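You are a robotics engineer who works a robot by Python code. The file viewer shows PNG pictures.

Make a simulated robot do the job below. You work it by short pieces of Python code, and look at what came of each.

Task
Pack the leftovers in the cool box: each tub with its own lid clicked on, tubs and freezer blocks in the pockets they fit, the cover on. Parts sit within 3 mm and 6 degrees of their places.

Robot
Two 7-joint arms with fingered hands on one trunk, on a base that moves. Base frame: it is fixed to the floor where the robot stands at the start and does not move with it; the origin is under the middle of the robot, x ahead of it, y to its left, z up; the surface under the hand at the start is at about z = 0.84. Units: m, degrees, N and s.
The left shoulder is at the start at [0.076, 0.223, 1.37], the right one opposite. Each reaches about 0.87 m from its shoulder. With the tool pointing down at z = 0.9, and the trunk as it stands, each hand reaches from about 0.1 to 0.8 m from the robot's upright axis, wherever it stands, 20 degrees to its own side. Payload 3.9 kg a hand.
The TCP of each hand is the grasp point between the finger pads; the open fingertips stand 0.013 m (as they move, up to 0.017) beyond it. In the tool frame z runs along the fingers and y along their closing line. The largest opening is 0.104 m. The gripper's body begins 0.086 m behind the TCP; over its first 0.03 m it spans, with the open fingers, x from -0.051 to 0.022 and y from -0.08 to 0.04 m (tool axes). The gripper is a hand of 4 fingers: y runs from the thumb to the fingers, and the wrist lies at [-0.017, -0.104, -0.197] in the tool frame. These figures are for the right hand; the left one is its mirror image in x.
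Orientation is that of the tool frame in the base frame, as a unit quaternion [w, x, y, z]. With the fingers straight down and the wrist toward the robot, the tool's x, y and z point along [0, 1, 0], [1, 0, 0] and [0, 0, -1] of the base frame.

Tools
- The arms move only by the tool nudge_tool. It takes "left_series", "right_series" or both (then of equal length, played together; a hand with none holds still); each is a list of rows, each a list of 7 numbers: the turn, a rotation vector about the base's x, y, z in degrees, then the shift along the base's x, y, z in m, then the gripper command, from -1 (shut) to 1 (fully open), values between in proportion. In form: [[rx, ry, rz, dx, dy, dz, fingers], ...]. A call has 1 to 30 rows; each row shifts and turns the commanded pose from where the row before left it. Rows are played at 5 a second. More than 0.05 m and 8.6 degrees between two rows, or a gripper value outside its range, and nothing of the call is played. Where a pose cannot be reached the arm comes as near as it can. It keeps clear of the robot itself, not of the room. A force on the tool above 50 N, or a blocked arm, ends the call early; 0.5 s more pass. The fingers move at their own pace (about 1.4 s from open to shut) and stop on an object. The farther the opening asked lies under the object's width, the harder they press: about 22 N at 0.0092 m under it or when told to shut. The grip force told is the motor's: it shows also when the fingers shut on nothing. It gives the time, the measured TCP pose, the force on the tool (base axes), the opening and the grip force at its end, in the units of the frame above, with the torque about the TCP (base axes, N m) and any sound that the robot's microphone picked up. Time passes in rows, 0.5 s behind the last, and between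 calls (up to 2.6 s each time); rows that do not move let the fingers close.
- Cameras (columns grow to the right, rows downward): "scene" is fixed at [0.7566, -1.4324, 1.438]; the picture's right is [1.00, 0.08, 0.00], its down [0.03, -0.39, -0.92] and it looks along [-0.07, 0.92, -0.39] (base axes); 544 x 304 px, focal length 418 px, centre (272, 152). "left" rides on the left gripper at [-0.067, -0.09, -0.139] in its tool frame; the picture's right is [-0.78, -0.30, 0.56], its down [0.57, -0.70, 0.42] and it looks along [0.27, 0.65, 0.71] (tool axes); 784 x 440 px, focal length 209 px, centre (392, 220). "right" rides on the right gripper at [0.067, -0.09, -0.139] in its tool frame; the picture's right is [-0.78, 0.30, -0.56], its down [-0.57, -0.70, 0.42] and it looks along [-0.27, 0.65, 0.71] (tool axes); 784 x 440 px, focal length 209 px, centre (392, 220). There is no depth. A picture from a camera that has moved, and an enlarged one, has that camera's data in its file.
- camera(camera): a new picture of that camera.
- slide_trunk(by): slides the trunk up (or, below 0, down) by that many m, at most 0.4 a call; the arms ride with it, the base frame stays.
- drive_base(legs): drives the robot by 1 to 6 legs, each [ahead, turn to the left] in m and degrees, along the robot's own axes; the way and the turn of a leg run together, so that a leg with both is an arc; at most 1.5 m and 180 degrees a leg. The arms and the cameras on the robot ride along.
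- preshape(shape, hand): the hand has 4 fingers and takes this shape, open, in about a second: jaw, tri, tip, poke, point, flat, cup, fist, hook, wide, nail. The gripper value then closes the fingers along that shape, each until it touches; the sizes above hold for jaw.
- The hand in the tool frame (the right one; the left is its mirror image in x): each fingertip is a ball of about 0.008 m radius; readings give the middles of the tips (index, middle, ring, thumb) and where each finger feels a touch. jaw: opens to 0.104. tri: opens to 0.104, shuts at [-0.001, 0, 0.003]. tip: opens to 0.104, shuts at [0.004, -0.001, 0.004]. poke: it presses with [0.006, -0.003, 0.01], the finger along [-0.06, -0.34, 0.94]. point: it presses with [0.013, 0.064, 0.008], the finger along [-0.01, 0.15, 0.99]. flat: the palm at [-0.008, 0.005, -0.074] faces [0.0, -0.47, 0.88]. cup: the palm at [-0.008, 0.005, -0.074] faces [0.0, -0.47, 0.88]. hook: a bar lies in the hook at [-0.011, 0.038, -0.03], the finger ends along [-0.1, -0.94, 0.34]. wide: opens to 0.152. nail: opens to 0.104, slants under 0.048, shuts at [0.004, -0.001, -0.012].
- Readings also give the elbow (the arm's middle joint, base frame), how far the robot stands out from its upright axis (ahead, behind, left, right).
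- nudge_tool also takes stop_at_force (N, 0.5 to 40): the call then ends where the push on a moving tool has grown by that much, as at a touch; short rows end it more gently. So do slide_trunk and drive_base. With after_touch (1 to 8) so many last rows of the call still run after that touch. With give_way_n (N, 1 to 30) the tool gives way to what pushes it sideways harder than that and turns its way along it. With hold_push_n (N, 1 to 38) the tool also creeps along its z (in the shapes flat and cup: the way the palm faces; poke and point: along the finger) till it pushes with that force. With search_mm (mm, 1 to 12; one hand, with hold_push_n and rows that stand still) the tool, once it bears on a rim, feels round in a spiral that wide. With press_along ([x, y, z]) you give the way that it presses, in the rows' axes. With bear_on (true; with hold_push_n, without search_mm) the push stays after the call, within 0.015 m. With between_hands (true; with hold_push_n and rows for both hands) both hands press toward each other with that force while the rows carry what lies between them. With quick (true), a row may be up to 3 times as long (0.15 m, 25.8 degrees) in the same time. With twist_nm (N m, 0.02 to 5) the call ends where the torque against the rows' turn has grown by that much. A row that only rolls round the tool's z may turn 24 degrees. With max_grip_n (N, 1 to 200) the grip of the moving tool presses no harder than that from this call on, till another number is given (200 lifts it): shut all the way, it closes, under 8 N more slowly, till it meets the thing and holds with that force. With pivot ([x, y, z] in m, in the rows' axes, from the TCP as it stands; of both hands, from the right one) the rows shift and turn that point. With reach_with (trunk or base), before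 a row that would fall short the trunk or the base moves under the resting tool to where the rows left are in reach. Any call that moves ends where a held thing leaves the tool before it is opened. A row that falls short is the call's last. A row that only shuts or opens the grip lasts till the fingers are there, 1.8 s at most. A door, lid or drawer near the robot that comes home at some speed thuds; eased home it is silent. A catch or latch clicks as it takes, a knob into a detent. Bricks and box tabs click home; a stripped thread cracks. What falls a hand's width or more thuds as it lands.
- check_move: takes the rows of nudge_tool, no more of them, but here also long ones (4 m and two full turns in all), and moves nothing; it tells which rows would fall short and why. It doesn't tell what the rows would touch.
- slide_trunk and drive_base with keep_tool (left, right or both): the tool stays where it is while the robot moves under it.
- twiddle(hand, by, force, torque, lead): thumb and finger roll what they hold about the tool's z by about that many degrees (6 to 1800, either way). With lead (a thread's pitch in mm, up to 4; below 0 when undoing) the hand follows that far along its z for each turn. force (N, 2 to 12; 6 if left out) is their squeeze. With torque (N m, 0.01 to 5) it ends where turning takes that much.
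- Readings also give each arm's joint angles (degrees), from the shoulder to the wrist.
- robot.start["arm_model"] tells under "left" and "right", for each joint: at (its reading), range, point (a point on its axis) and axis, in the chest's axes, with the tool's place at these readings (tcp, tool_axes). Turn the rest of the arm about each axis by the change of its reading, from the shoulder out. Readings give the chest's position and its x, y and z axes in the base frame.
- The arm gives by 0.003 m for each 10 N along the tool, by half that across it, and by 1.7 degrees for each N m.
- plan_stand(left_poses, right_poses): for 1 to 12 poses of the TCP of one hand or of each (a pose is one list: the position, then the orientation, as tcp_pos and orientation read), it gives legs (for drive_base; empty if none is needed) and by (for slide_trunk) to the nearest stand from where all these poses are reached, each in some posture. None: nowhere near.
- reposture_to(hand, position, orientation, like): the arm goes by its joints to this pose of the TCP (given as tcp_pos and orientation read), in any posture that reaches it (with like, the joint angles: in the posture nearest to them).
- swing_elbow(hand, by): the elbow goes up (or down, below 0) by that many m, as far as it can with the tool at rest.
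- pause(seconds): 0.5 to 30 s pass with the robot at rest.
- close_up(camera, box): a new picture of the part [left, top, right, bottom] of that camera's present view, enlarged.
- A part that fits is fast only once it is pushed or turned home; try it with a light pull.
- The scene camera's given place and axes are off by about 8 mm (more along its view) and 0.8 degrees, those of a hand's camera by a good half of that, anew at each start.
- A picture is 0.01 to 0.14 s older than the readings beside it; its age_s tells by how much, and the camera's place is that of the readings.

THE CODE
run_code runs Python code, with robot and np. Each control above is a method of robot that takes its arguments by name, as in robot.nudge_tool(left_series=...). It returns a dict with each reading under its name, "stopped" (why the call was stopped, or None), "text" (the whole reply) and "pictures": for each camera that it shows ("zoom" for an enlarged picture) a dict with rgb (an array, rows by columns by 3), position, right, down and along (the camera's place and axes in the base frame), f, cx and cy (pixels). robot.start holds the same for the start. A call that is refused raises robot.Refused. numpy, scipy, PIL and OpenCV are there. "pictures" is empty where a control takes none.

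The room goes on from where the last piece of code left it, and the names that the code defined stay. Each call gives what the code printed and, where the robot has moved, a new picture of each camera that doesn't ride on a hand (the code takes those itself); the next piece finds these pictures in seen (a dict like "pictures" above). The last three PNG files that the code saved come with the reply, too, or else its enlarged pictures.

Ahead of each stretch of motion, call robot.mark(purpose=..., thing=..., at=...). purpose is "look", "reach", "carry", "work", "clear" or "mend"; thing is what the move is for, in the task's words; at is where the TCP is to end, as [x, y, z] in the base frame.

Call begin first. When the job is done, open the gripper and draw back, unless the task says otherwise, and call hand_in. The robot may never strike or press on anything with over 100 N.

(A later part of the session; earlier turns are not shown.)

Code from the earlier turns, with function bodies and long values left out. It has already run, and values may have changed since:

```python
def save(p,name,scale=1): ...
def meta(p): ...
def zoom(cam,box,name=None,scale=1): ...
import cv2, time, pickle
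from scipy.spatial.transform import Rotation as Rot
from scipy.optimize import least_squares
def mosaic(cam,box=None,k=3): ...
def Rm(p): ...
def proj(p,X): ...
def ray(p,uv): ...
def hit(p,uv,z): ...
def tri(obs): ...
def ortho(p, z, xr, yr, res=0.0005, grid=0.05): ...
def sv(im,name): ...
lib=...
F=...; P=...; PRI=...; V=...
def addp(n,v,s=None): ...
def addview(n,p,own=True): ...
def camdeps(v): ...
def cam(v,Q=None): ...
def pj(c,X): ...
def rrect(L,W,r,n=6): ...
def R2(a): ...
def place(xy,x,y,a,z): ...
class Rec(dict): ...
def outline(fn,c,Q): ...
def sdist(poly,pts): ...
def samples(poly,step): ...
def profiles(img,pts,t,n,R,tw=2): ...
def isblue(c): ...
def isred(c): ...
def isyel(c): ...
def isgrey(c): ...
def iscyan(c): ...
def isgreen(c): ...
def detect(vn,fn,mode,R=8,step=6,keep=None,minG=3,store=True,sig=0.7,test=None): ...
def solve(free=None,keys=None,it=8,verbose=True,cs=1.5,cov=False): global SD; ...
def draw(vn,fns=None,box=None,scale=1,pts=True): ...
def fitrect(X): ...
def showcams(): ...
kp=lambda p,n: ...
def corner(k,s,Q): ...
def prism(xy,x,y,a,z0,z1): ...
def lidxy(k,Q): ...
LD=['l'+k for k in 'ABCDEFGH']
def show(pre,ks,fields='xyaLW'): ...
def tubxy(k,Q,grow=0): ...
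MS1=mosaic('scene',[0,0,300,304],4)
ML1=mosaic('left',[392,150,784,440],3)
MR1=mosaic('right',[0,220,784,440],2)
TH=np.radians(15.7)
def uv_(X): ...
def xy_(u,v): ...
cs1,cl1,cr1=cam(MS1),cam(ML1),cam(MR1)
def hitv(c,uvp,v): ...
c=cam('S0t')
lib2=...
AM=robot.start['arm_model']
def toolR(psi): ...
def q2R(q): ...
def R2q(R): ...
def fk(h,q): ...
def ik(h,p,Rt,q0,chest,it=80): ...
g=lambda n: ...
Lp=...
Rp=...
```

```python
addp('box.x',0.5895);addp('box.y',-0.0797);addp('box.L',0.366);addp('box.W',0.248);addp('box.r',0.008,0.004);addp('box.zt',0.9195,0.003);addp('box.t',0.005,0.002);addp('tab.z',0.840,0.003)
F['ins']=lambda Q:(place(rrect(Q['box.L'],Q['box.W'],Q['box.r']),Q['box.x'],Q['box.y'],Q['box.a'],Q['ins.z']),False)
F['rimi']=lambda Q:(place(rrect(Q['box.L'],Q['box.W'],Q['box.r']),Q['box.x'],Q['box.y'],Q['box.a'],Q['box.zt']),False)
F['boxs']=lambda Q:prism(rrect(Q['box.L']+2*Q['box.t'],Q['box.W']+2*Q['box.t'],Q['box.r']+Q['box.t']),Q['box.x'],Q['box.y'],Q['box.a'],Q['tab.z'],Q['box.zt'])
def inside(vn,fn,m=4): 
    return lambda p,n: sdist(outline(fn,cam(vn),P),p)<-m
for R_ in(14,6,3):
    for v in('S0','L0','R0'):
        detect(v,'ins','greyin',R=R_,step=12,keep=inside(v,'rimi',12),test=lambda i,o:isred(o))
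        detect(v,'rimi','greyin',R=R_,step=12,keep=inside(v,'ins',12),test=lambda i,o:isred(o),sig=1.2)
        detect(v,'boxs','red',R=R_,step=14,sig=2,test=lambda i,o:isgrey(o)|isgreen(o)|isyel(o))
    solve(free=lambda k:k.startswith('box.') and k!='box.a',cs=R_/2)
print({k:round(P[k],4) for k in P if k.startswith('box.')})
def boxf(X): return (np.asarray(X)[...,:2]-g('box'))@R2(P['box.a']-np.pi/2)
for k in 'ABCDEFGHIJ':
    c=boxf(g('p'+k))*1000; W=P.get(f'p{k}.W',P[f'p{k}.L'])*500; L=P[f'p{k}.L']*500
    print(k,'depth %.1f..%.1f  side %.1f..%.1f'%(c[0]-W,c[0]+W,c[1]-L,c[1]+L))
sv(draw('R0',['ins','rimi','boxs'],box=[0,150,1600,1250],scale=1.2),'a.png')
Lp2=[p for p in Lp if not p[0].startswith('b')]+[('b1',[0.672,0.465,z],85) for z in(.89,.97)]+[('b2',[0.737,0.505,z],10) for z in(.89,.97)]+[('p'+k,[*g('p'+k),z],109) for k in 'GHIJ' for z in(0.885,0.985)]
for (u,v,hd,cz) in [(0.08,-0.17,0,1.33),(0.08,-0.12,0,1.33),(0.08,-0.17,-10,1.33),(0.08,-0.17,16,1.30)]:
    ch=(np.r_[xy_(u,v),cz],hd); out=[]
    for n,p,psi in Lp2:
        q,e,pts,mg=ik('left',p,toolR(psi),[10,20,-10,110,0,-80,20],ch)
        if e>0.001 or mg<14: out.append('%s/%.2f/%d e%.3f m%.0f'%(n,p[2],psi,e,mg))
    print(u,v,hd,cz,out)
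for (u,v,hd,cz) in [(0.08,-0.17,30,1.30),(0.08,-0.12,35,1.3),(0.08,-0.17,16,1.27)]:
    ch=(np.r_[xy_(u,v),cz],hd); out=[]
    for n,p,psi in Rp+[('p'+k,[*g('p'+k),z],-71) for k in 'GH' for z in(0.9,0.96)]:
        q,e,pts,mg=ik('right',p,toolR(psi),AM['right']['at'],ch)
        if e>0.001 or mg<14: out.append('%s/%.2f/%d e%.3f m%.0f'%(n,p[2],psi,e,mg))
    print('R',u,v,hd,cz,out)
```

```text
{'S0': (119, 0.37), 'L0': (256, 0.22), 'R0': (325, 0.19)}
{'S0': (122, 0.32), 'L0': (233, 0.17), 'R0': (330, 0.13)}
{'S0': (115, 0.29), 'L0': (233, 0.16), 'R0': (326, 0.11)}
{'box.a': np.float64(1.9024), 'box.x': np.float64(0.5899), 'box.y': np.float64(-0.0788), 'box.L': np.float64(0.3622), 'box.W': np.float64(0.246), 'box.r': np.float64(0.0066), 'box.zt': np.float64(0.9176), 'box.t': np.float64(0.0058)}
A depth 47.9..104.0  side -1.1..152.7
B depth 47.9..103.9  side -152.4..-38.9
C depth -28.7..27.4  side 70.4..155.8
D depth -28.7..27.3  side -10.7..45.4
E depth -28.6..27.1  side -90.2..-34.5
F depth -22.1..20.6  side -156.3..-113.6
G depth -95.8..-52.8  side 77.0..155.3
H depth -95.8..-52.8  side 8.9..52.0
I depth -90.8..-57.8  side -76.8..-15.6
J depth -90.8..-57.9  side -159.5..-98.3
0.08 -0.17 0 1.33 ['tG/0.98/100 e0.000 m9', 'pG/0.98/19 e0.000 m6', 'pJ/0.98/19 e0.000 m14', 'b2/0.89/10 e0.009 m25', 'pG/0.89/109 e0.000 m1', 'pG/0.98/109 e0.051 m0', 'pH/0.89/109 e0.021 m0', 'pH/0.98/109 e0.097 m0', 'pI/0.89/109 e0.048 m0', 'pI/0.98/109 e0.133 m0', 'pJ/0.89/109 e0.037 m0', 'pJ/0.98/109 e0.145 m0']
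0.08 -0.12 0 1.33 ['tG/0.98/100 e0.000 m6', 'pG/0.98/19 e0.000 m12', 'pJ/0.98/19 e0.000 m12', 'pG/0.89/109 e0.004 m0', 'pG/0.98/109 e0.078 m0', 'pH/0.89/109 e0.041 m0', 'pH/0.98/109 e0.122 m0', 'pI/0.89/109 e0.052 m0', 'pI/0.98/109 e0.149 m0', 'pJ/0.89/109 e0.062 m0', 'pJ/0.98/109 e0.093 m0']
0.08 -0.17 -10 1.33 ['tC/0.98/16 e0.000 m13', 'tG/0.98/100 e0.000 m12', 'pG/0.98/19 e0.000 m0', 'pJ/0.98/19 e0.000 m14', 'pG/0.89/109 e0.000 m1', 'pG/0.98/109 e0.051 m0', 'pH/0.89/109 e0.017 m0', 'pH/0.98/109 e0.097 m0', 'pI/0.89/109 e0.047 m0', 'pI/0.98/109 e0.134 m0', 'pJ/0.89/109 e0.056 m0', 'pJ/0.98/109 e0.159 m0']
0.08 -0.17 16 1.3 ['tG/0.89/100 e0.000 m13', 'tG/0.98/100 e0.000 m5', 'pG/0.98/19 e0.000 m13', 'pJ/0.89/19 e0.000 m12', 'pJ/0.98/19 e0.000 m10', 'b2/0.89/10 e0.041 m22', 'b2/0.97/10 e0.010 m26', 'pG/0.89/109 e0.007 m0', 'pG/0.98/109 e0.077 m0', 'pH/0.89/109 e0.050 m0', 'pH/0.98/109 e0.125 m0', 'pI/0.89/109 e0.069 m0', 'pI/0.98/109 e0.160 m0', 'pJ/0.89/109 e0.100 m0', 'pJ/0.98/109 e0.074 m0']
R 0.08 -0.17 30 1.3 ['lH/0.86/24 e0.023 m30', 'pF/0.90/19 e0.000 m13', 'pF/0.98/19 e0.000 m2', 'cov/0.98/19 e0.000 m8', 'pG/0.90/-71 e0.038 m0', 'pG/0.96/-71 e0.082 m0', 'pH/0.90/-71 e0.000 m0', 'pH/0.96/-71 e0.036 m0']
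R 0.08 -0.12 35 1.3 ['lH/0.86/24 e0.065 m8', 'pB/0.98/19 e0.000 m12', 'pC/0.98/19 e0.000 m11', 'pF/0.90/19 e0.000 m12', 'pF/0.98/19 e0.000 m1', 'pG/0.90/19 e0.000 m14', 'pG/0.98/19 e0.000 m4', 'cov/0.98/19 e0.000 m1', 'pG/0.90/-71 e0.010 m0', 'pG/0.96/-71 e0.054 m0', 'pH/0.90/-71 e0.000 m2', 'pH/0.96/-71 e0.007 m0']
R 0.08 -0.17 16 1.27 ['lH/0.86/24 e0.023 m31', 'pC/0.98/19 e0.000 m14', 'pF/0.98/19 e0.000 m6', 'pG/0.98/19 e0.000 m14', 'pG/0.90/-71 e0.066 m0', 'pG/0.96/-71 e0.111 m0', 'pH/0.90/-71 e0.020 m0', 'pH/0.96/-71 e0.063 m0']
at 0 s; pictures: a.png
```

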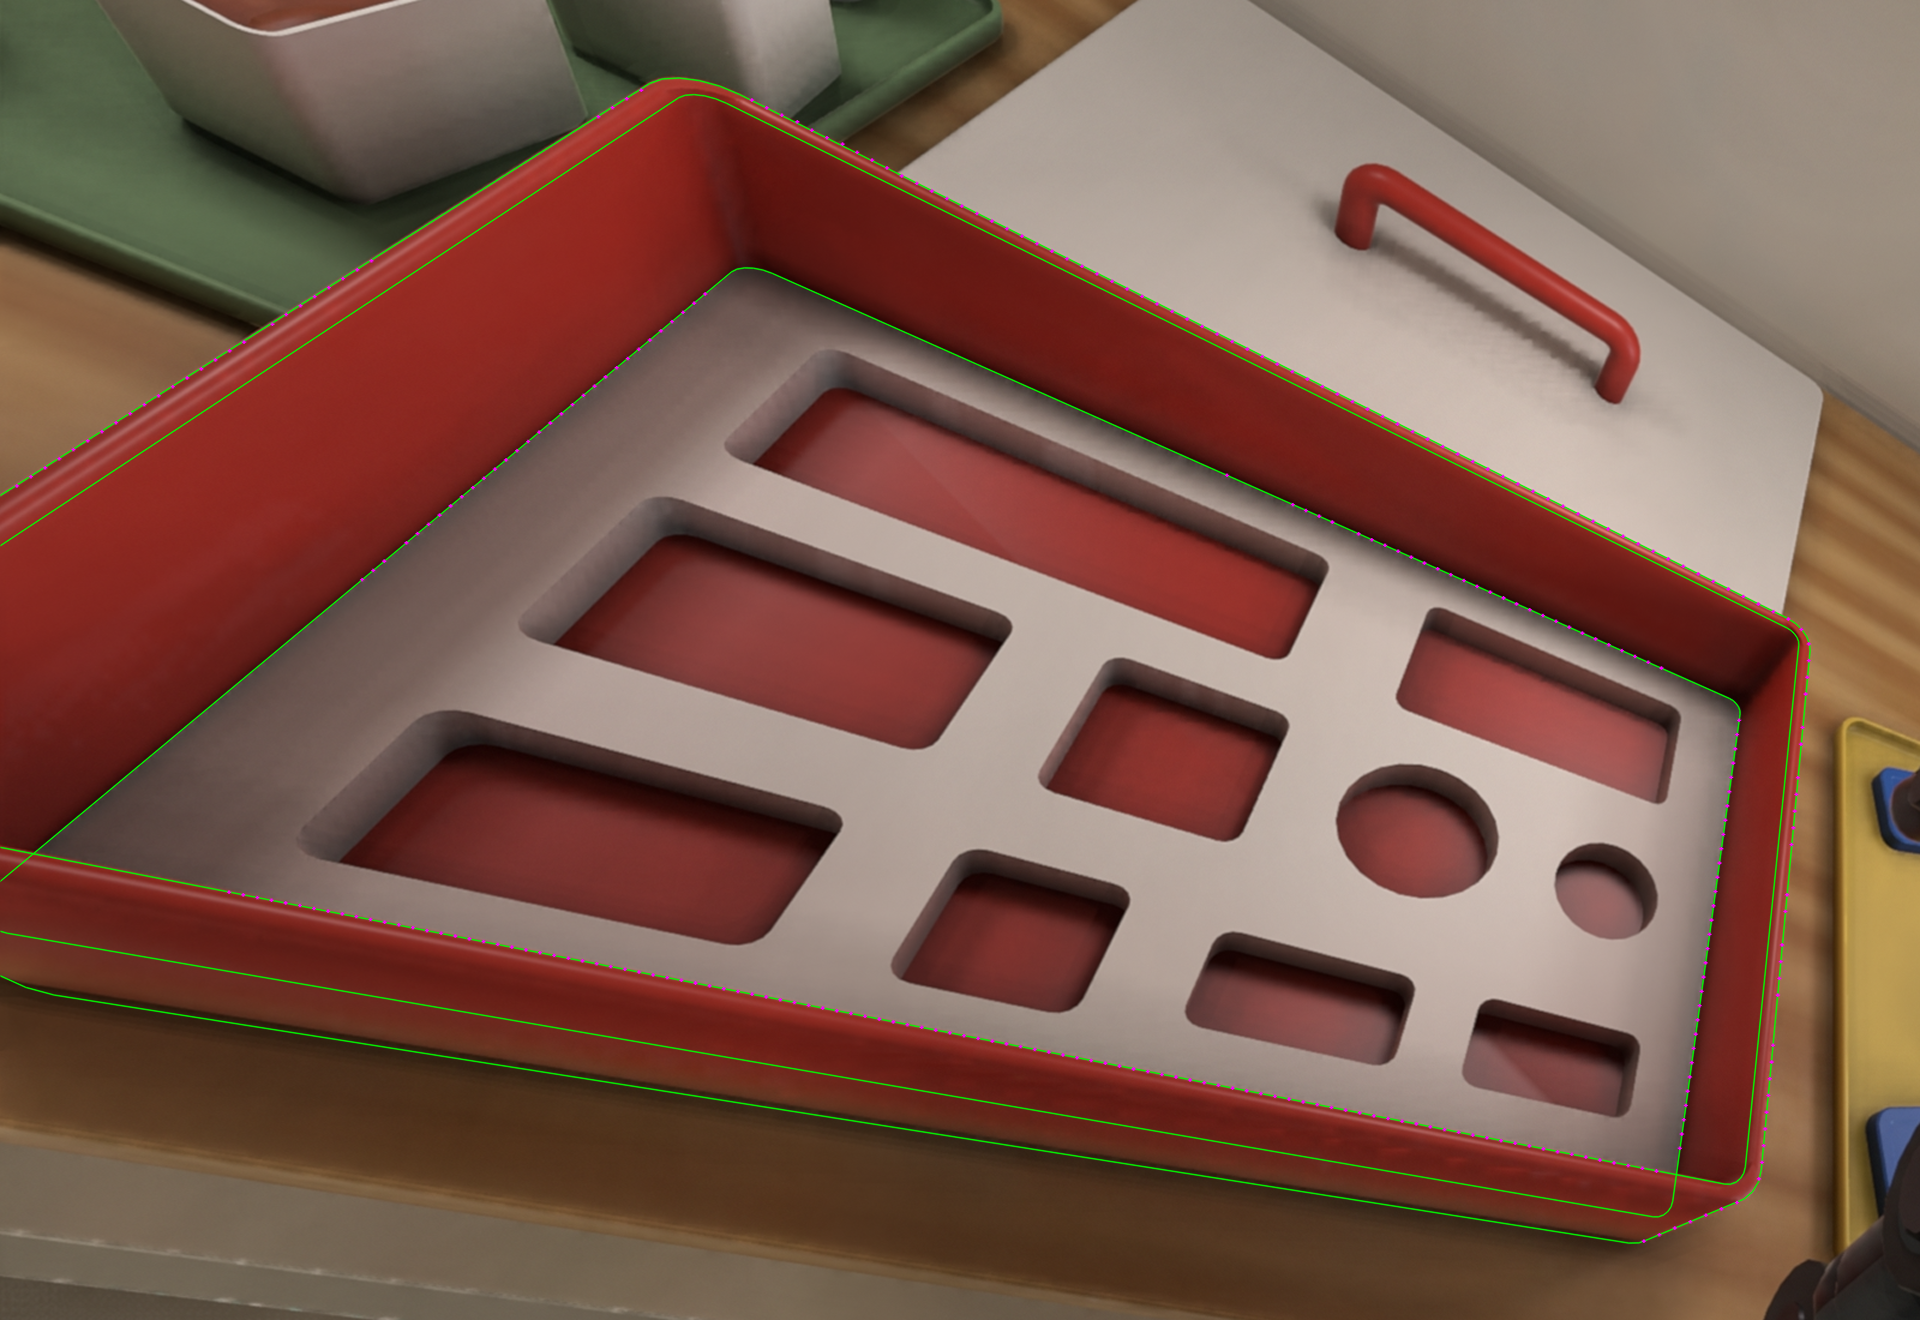

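```python
X,e=tri([(cam('L0'),np.array((1814,508))),(cr1,np.array((816,250)))]);print(uv_(X),e)
X,e=tri([(cam('L0'),np.array((1586,766))),(cr1,np.array((300,203)))]);print(uv_(X),e)
Lp3=[p for p in Lp2 if p[2]!=109 and not(p[0]=='tG' and p[1][2]>0.9)]
Rp3=[p for p in Rp if p[0]!='lH']
def test(h,ps,u,v,hd,cz):
    ch=(np.r_[xy_(u,v),cz],hd); out=[]
    for n,p,psi in ps:
        q,e,pts,mg=ik(h,p,toolR(psi),[10,20,-10,110,0,-80,20],ch,it=50)
        if e>0.001 or mg<9: out.append('%s/%.2f/%d e%.3f m%.0f'%(n,p[2],psi,e,mg))
    print(h,u,v,hd,cz,out)
for v in(-0.14,-0.18):
    for hd,cz in((0,1.3),(5,1.28),(10,1.25)): test('left',Lp3,0.085,v,hd,cz)
    for hd,cz in((5,1.28),(16,1.28),(16,1.22),(28,1.25)): test('right',Rp3+[('lH',[*g('lH'),0.857],24.8),('lH',[*g('lH'),0.857],-65.2)],0.085,v,hd,cz)
```

```text
[[ 0.3919 -0.857   0.4717]] [array([-5., -1.]), array([-0.2,  1.3])]
[[ 0.3486 -0.2492  1.0529]] [array([1. , 0.3]), array([ 0.4, -0.7])]
left 0.085 -0.14 0 1.3 ['pG/0.98/19 e0.000 m6']
left 0.085 -0.14 5 1.28 ['pG/0.98/19 e0.000 m8', 'pJ/0.98/19 e0.000 m8']
left 0.085 -0.14 10 1.25 ['tG/0.89/100 e0.000 m7', 'pJ/0.89/19 e0.000 m9', 'pJ/0.98/19 e0.000 m4']
right 0.085 -0.14 5 1.28 ['cov/0.89/15 e0.020 m22', 'lH/0.86/24 e0.078 m26', 'lH/0.86/-65 e0.043 m6']
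right 0.085 -0.14 16 1.28 ['pF/0.98/19 e0.000 m7', 'lH/0.86/24 e0.047 m7', 'lH/0.86/-65 e0.014 m7']
right 0.085 -0.14 16 1.22 ['pC/0.98/19 e0.000 m7', 'pF/0.98/19 e0.000 m3', 'pG/0.98/19 e0.000 m7', 'cov/0.98/19 e0.000 m9', 'lH/0.86/24 e0.028 m10']
right 0.085 -0.14 28 1.25 ['pF/0.90/19 e0.000 m7', 'pF/0.98/19 e0.020 m0', 'pG/0.98/19 e0.000 m8', 'cov/0.98/19 e0.000 m2', 'lH/0.86/24 e0.026 m22']
left 0.085 -0.18 0 1.3 ['pG/0.98/19 e0.000 m1']
left 0.085 -0.18 5 1.28 ['pG/0.98/19 e0.000 m2', 'pJ/0.98/19 e0.000 m9']
left 0.085 -0.18 10 1.25 ['pF/0.98/19 e0.000 m8', 'pG/0.98/19 e0.000 m4', 'pJ/0.98/19 e0.000 m5']
right 0.085 -0.18 5 1.28 ['cov/0.89/15 e0.031 m19', 'lH/0.86/24 e0.048 m26', 'lH/0.86/-65 e0.028 m14']
right 0.085 -0.18 16 1.28 ['pF/0.98/19 e0.000 m8', 'lH/0.86/24 e0.017 m6']
right 0.085 -0.18 16 1.22 ['pC/0.98/19 e0.000 m6', 'pF/0.98/19 e0.000 m3', 'pG/0.98/19 e0.000 m6']
right 0.085 -0.18 28 1.25 ['pF/0.90/19 e0.000 m7', 'pF/0.98/19 e0.018 m0', 'cov/0.98/19 e0.000 m6']
at 0 s; pictures: none, as the robot has not moved
```

```python
def simlegs(legs,x=0,y=0,h=0):
    for d,t in legs:
        for i in range(50):
            h+=t/100; x+=d/50*np.cos(np.radians(h)); y+=d/50*np.sin(np.radians(h)); h+=t/100
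    return np.array([x,y,h])
tg=xy_(0.085,-0.165)
s=least_squares(lambda p:simlegs([[0.03,p[0]],[p[1],0],[0.03,3-p[0]]])[:2]-tg,[-55,0.13]).x
legs=[[0.03,float(s[0])],[float(s[1]),0],[0.03,float(3-s[0])]];print(legs,simlegs(legs))
robot.mark(purpose='reach',thing='tubs on the green tray',at=[0.554,-0.037,1.165])
r=robot.drive_base(legs=legs);print(r['text'])
```

```text
[[0.03, -55.55992024876342], [0.1330026400007075, 0], [0.03, 58.55992024876342]] [ 0.1265 -0.1358  3.    ]
time: 9.2
left_tcp_pos: [0.5103, -0.3082, 1.1643]
left_orientation: [0.0, 0.882, 0.471, 0.0]
left_force: [0.5, 0.1, 0.4]
left_wrist_torque: [0.02, -0.01, 0.02]
left_opening: 0.1037
left_finger_force: 0.0
left_shape: jaw
left_fingertips: [[-0.0115, 0.0586, 0.0029], [0.0108, 0.0598, 0.0036], [0.0347, 0.0598, 0.0], [-0.0005, -0.0601, 0.0011]]
left_joint angles: [18.3, 18.2, -40.2, 139.7, -1.4, -115.1, 47.6]
left_elbow: [0.4285, 0.0043, 1.1124]
right_tcp_pos: [0.3859, -0.6158, 1.075]
right_orientation: [0.0, 0.883, 0.47, 0.0]
right_force: [1.0, -1.0, 0.1]
right_wrist_torque: [0.03, -0.02, 0.0]
right_opening: 0.1038
right_finger_force: 0.0
right_shape: jaw
right_fingertips: [[0.0112, 0.0591, 0.0035], [-0.0116, 0.0594, 0.0035], [-0.0353, 0.0599, 0.0], [-0.0002, -0.0604, 0.0015]]
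right_joint angles: [-0.2, 20.7, -9.7, 129.2, 10.1, -88.4, 20.2]
right_elbow: [0.0143, -0.4517, 1.0958]
trunk travel left (down, up): [-0.822, 0.118]
robot x, y, heading: [0.1106, -0.1285, -34.0]
stands out: [0.577, 0.235, 0.365, 0.386]
chest position: [0.1092, -0.1302, 1.3679]
chest axes: [[0.8307, -0.5567, -0.0002], [0.5567, 0.8307, 0.0], [0.0001, -0.0001, 1.0]]
stops so far: 1
stopped in leg 3: the robot was blocked (the scanner: something stands in the base's way); the commanded pose is now the measured one
at 9 s; pictures: scene
```

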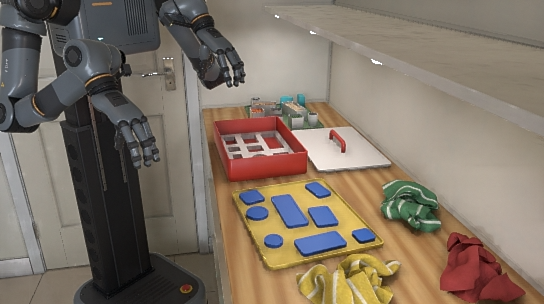

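```python
ML2=mosaic('left',[0,0,784,440],3); sv(ML2['rgb'],'a.png')
MR2=mosaic('right',[0,0,784,440],2); sv(MR2['rgb'],'b.png')
MS2=mosaic('scene',[60,0,300,304],4); save(MS2,'c.png')
```

```text
at 9 s; pictures: a.png, b.png, c.png
```

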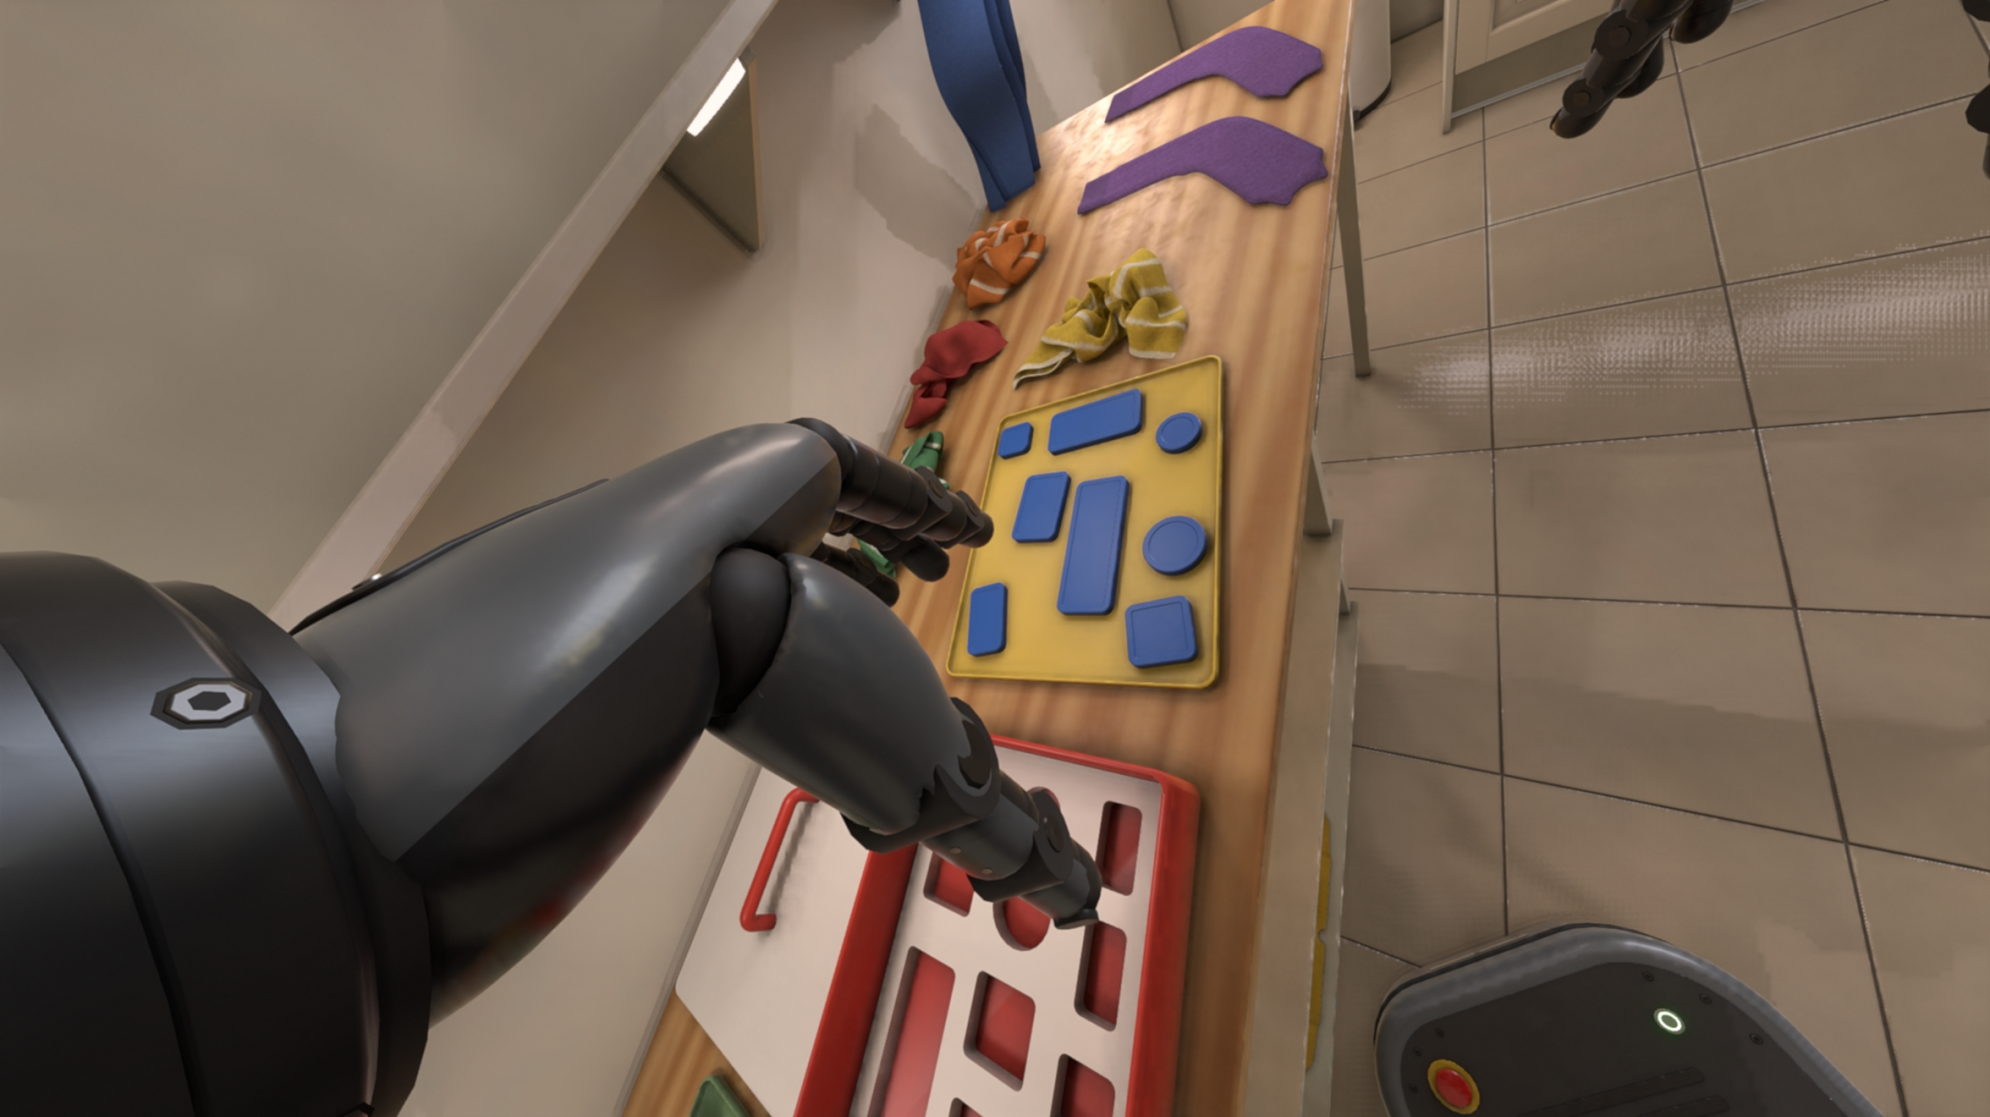

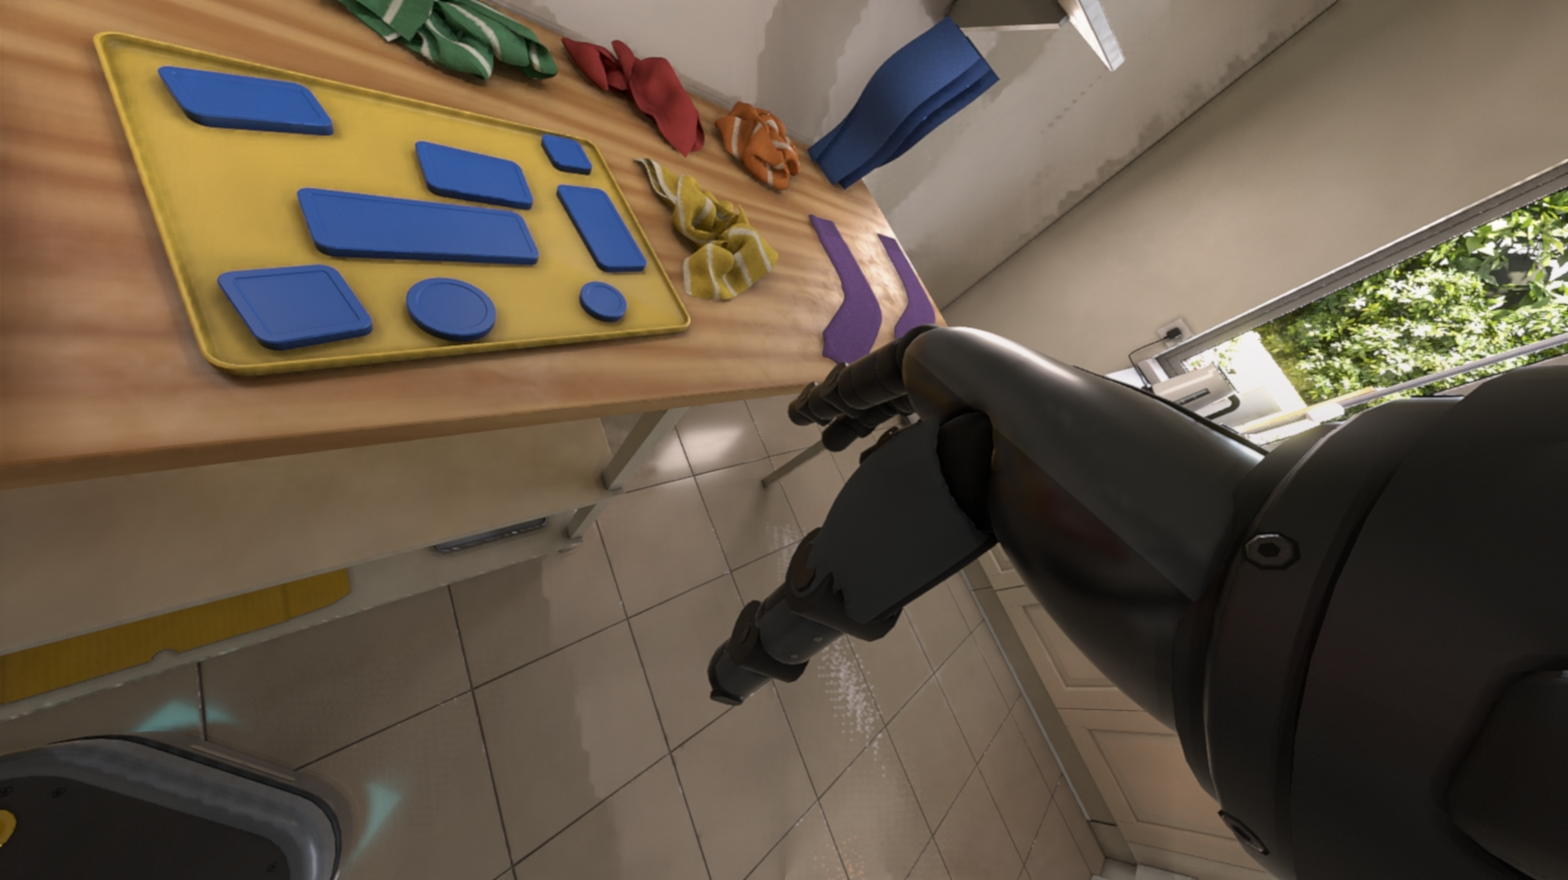

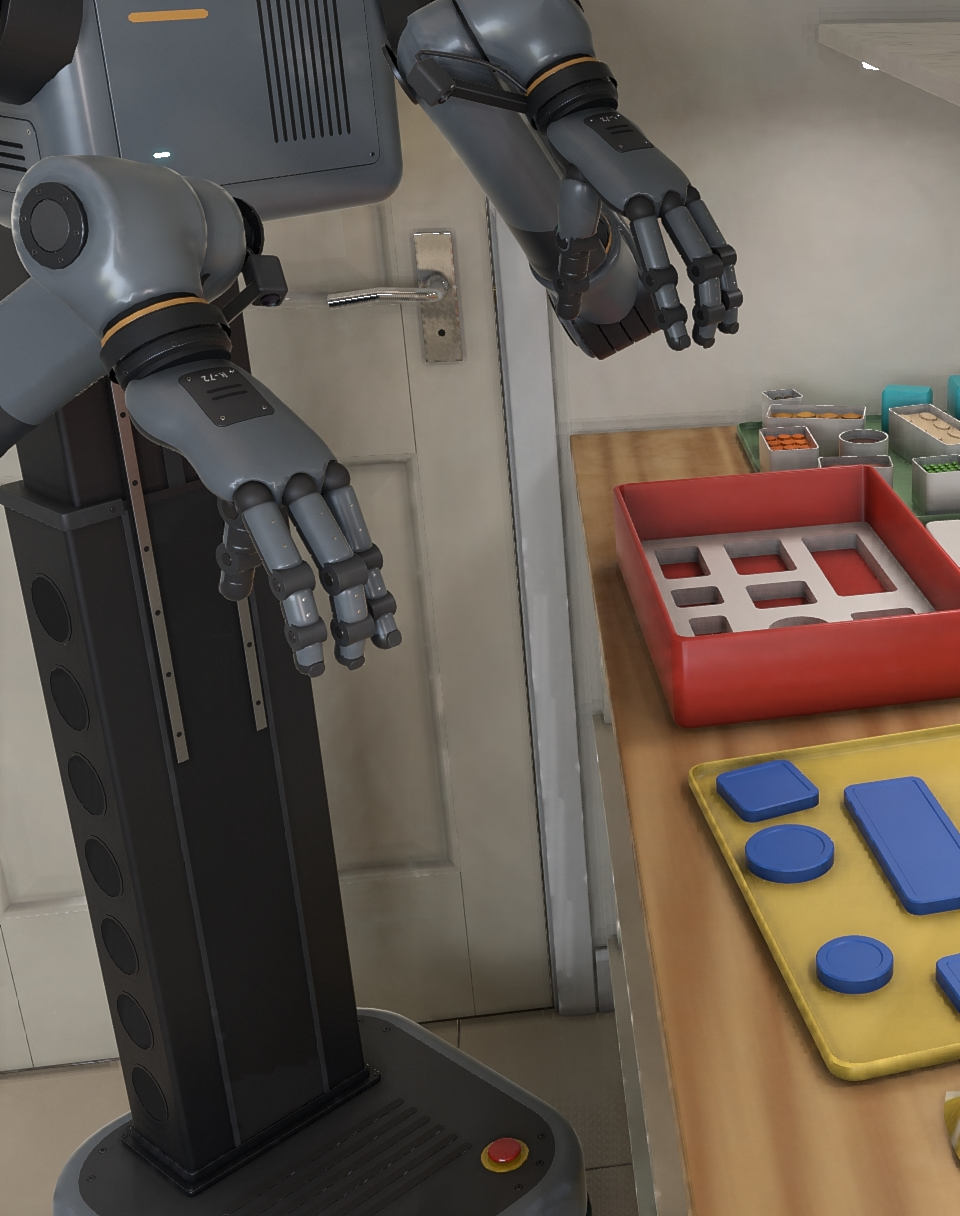

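```python
addview('L2',ML2);addview('R2',MR2)
for R_ in(8,3):
    for f in LD: detect('L2',f,'lid',R=R_,step=4);detect('R2',f,'lid',R=R_,step=4)
    for f in('pA','pD','pH','pI','pJ','pC'): detect('L2',f,'pocket',R=R_,step=5)
    solve(cs=R_/2.5)
solve();showcams()
for n in('L0','R0','L2','R2'): print(n,np.array([P[f'{n}.t{i}'] for i in range(3)])*1000,np.degrees([P[f'{n}.r{i}'] for i in range(3)]))
print({k:round(P[k],4) for k in('ins.z','ytray.z','lid.h','box.zt','tub.h')},SD['pD.x'],SD['pD.y'],SD['ins.z'])
show('p','ADJ');show('l','DH')
legs=[[-0.02,8],[0,24],[0.028,5]]
print(uv_(simlegs(legs,0.110,-0.129,-34)))
robot.mark(purpose='reach',thing='tubs on the green tray',at=[0.55,-0.03,1.165])
r=robot.drive_base(legs=legs);print(r['text'])
```

```text
{'R0': (1817, 0.09), 'L0': (1621, 0.09), 'S0': (1091, 0.14), 'S0t': (779, 0.25), 'L2': (819, 0.17), 'R2': (580, 0.18)}
{'R0': (1817, 0.09), 'L0': (1621, 0.09), 'S0': (1091, 0.13), 'S0t': (779, 0.25), 'L2': (822, 0.17), 'R2': (580, 0.17)}
{'R0': (1817, 0.09), 'L0': (1621, 0.09), 'S0': (1091, 0.13), 'S0t': (779, 0.25), 'L2': (822, 0.17), 'R2': (580, 0.17)}
scene [-4.0089 -2.8079  4.9922] [-0.1065 -0.0811 -0.1253] sd [3.4 1.7 4.1] [0.02 0.12 0.05]
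left [-1.1283 -3.3238  6.4542] [-0.2507  0.0015  0.047 ] sd [1.7 1.5 1.3] [0.08 0.07 0.1 ]
right [-0.3411  1.0841  1.3786] [ 0.0926 -0.0011 -0.2509] sd [1.5 1.5 1.4] [0.09 0.07 0.1 ]
L0 [-0.2937  0.1522  0.0893] [-0.0032 -0.0073 -0.0592]
R0 [0.146  0.2435 0.18  ] [-0.0153  0.0574 -0.0193]
L2 [ 0.2824 -0.1855 -0.0641] [-0.0069  0.0074  0.0611]
R2 [-0.1494 -0.2326 -0.1746] [ 0.019  -0.0575  0.0093]
{'ins.z': np.float64(0.8618), 'ytray.z': np.float64(0.8457), 'lid.h': np.float64(0.0093), 'box.zt': np.float64(0.9187), 'tub.h': np.float64(0.05)} 0.0020336992554216672 0.0017083128752519395 0.0015642434726950425
pA x=637.4 y=16.6 L=153.0 W=55.7
pD x=584.3 y=-63.2 L=55.8 W=55.7
pJ x=562.5 y=-224.5 L=60.7 W=32.7
lD x=613.0 y=-394.6 a=32.2 L=59.3 W=59.1
lH x=907.0 y=-559.2 a=24.7 L=46.0 W=45.9
[[ 0.084 -0.147  3.   ]]
time: 12.6
left_tcp_pos: [0.5493, -0.0205, 1.1649]
left_orientation: [-0.001, 0.688, 0.726, 0.0]
left_force: [0.5, 0.1, 0.7]
left_wrist_torque: [-0.03, 0.02, -0.03]
left_opening: 0.1037
left_finger_force: 0.0
left_shape: jaw
left_fingertips: [[-0.0115, 0.0586, 0.0029], [0.0108, 0.0598, 0.0036], [0.0347, 0.0598, 0.0], [-0.0005, -0.0601, 0.0011]]
left_joint angles: [18.4, 18.1, -40.1, 139.6, -1.3, -115.2, 47.6]
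left_elbow: [0.2946, 0.1775, 1.1095]
right_tcp_pos: [0.6338, -0.341, 1.0742]
right_orientation: [-0.001, 0.689, 0.725, -0.001]
right_force: [0.1, -0.3, -0.3]
right_wrist_torque: [-0.04, -0.01, -0.04]
right_opening: 0.1038
right_finger_force: 0.0
right_shape: jaw
right_fingertips: [[0.0112, 0.0591, 0.0035], [-0.0116, 0.0594, 0.0035], [-0.0353, 0.0599, 0.0], [-0.0002, -0.0604, 0.0015]]
right_joint angles: [-0.3, 20.7, -9.7, 129.2, 10.1, -88.3, 20.2]
right_elbow: [0.2353, -0.4372, 1.097]
trunk travel left (down, up): [-0.822, 0.118]
robot x, y, heading: [0.1223, -0.1189, 3.0]
stands out: [0.577, 0.24, 0.366, 0.386]
chest position: [0.1229, -0.1185, 1.3679]
chest axes: [[0.9987, 0.0516, -0.0008], [-0.0516, 0.9987, -0.0007], [0.0008, 0.0007, 1.0]]
stops so far: 1
at 13 s; pictures: scene
```

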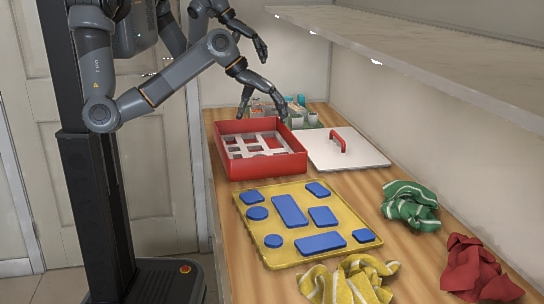

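```python
for n in V:
    if V[n]['own']:
        for i in range(3): PRI[f'{n}.t{i}']=(0,0.0005); PRI[f'{n}.r{i}']=(0,np.radians(0.1))
lib=lib.replace("addp(f'{n}.t{i}',0,0.0003); addp(f'{n}.r{i}',0,np.radians(0.06))","addp(f'{n}.t{i}',0,0.0005); addp(f'{n}.r{i}',0,np.radians(0.1))");exec(lib)
robot.mark(purpose='reach',thing='long tub',at=[0.710,0.358,0.89])
r=robot.preshape(shape='tri',hand='left');print(r['text'])
ML3=mosaic('left',[130,0,784,440],3); sv(ML3['rgb'],'a.png')
MR3=mosaic('right',[0,0,520,340],3); sv(MR3['rgb'],'b.png')
save(zoom('scene',[195,5,295,105]),'c.png',3)
```

```text
time: 13.4
left_tcp_pos: [0.5481, -0.0226, 1.1659]
left_orientation: [-0.001, 0.688, 0.726, 0.0]
left_force: [-0.1, 0.8, -0.1]
left_wrist_torque: [-0.01, 0.02, 0.0]
left_opening: 0.1038
left_finger_force: 0.0
left_shape: tri
left_fingertips: [[-0.0115, 0.0586, 0.0029], [0.0108, 0.0598, 0.0036], [0.0304, -0.0072, -0.0511], [-0.0005, -0.0601, 0.0011]]
left_joint angles: [18.4, 18.1, -40.1, 139.7, -1.4, -115.2, 47.6]
left_elbow: [0.2957, 0.1783, 1.1109]
right_tcp_pos: [0.6328, -0.3428, 1.0743]
right_orientation: [0.001, 0.688, 0.725, 0.0]
right_force: [-0.2, -0.2, 0.7]
right_wrist_torque: [0.01, 0.02, 0.01]
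right_opening: 0.1038
right_finger_force: 0.1
right_shape: jaw
right_fingertips: [[0.0112, 0.0591, 0.0035], [-0.0116, 0.0594, 0.0035], [-0.0353, 0.0599, 0.0], [-0.0002, -0.0604, 0.0015]]
right_joint angles: [-0.3, 20.7, -9.7, 129.2, 10.1, -88.3, 20.2]
right_elbow: [0.2353, -0.4372, 1.097]
trunk travel left (down, up): [-0.822, 0.118]
robot x, y, heading: [0.1221, -0.119, 3.0]
stands out: [0.576, 0.24, 0.365, 0.387]
chest position: [0.1208, -0.1207, 1.3677]
chest axes: [[0.9986, 0.0522, -0.0001], [-0.0522, 0.9986, 0.0002], [0.0001, -0.0002, 1.0]]
stops so far: 1
at 13 s; pictures: scene, a.png, b.png, c.png
```

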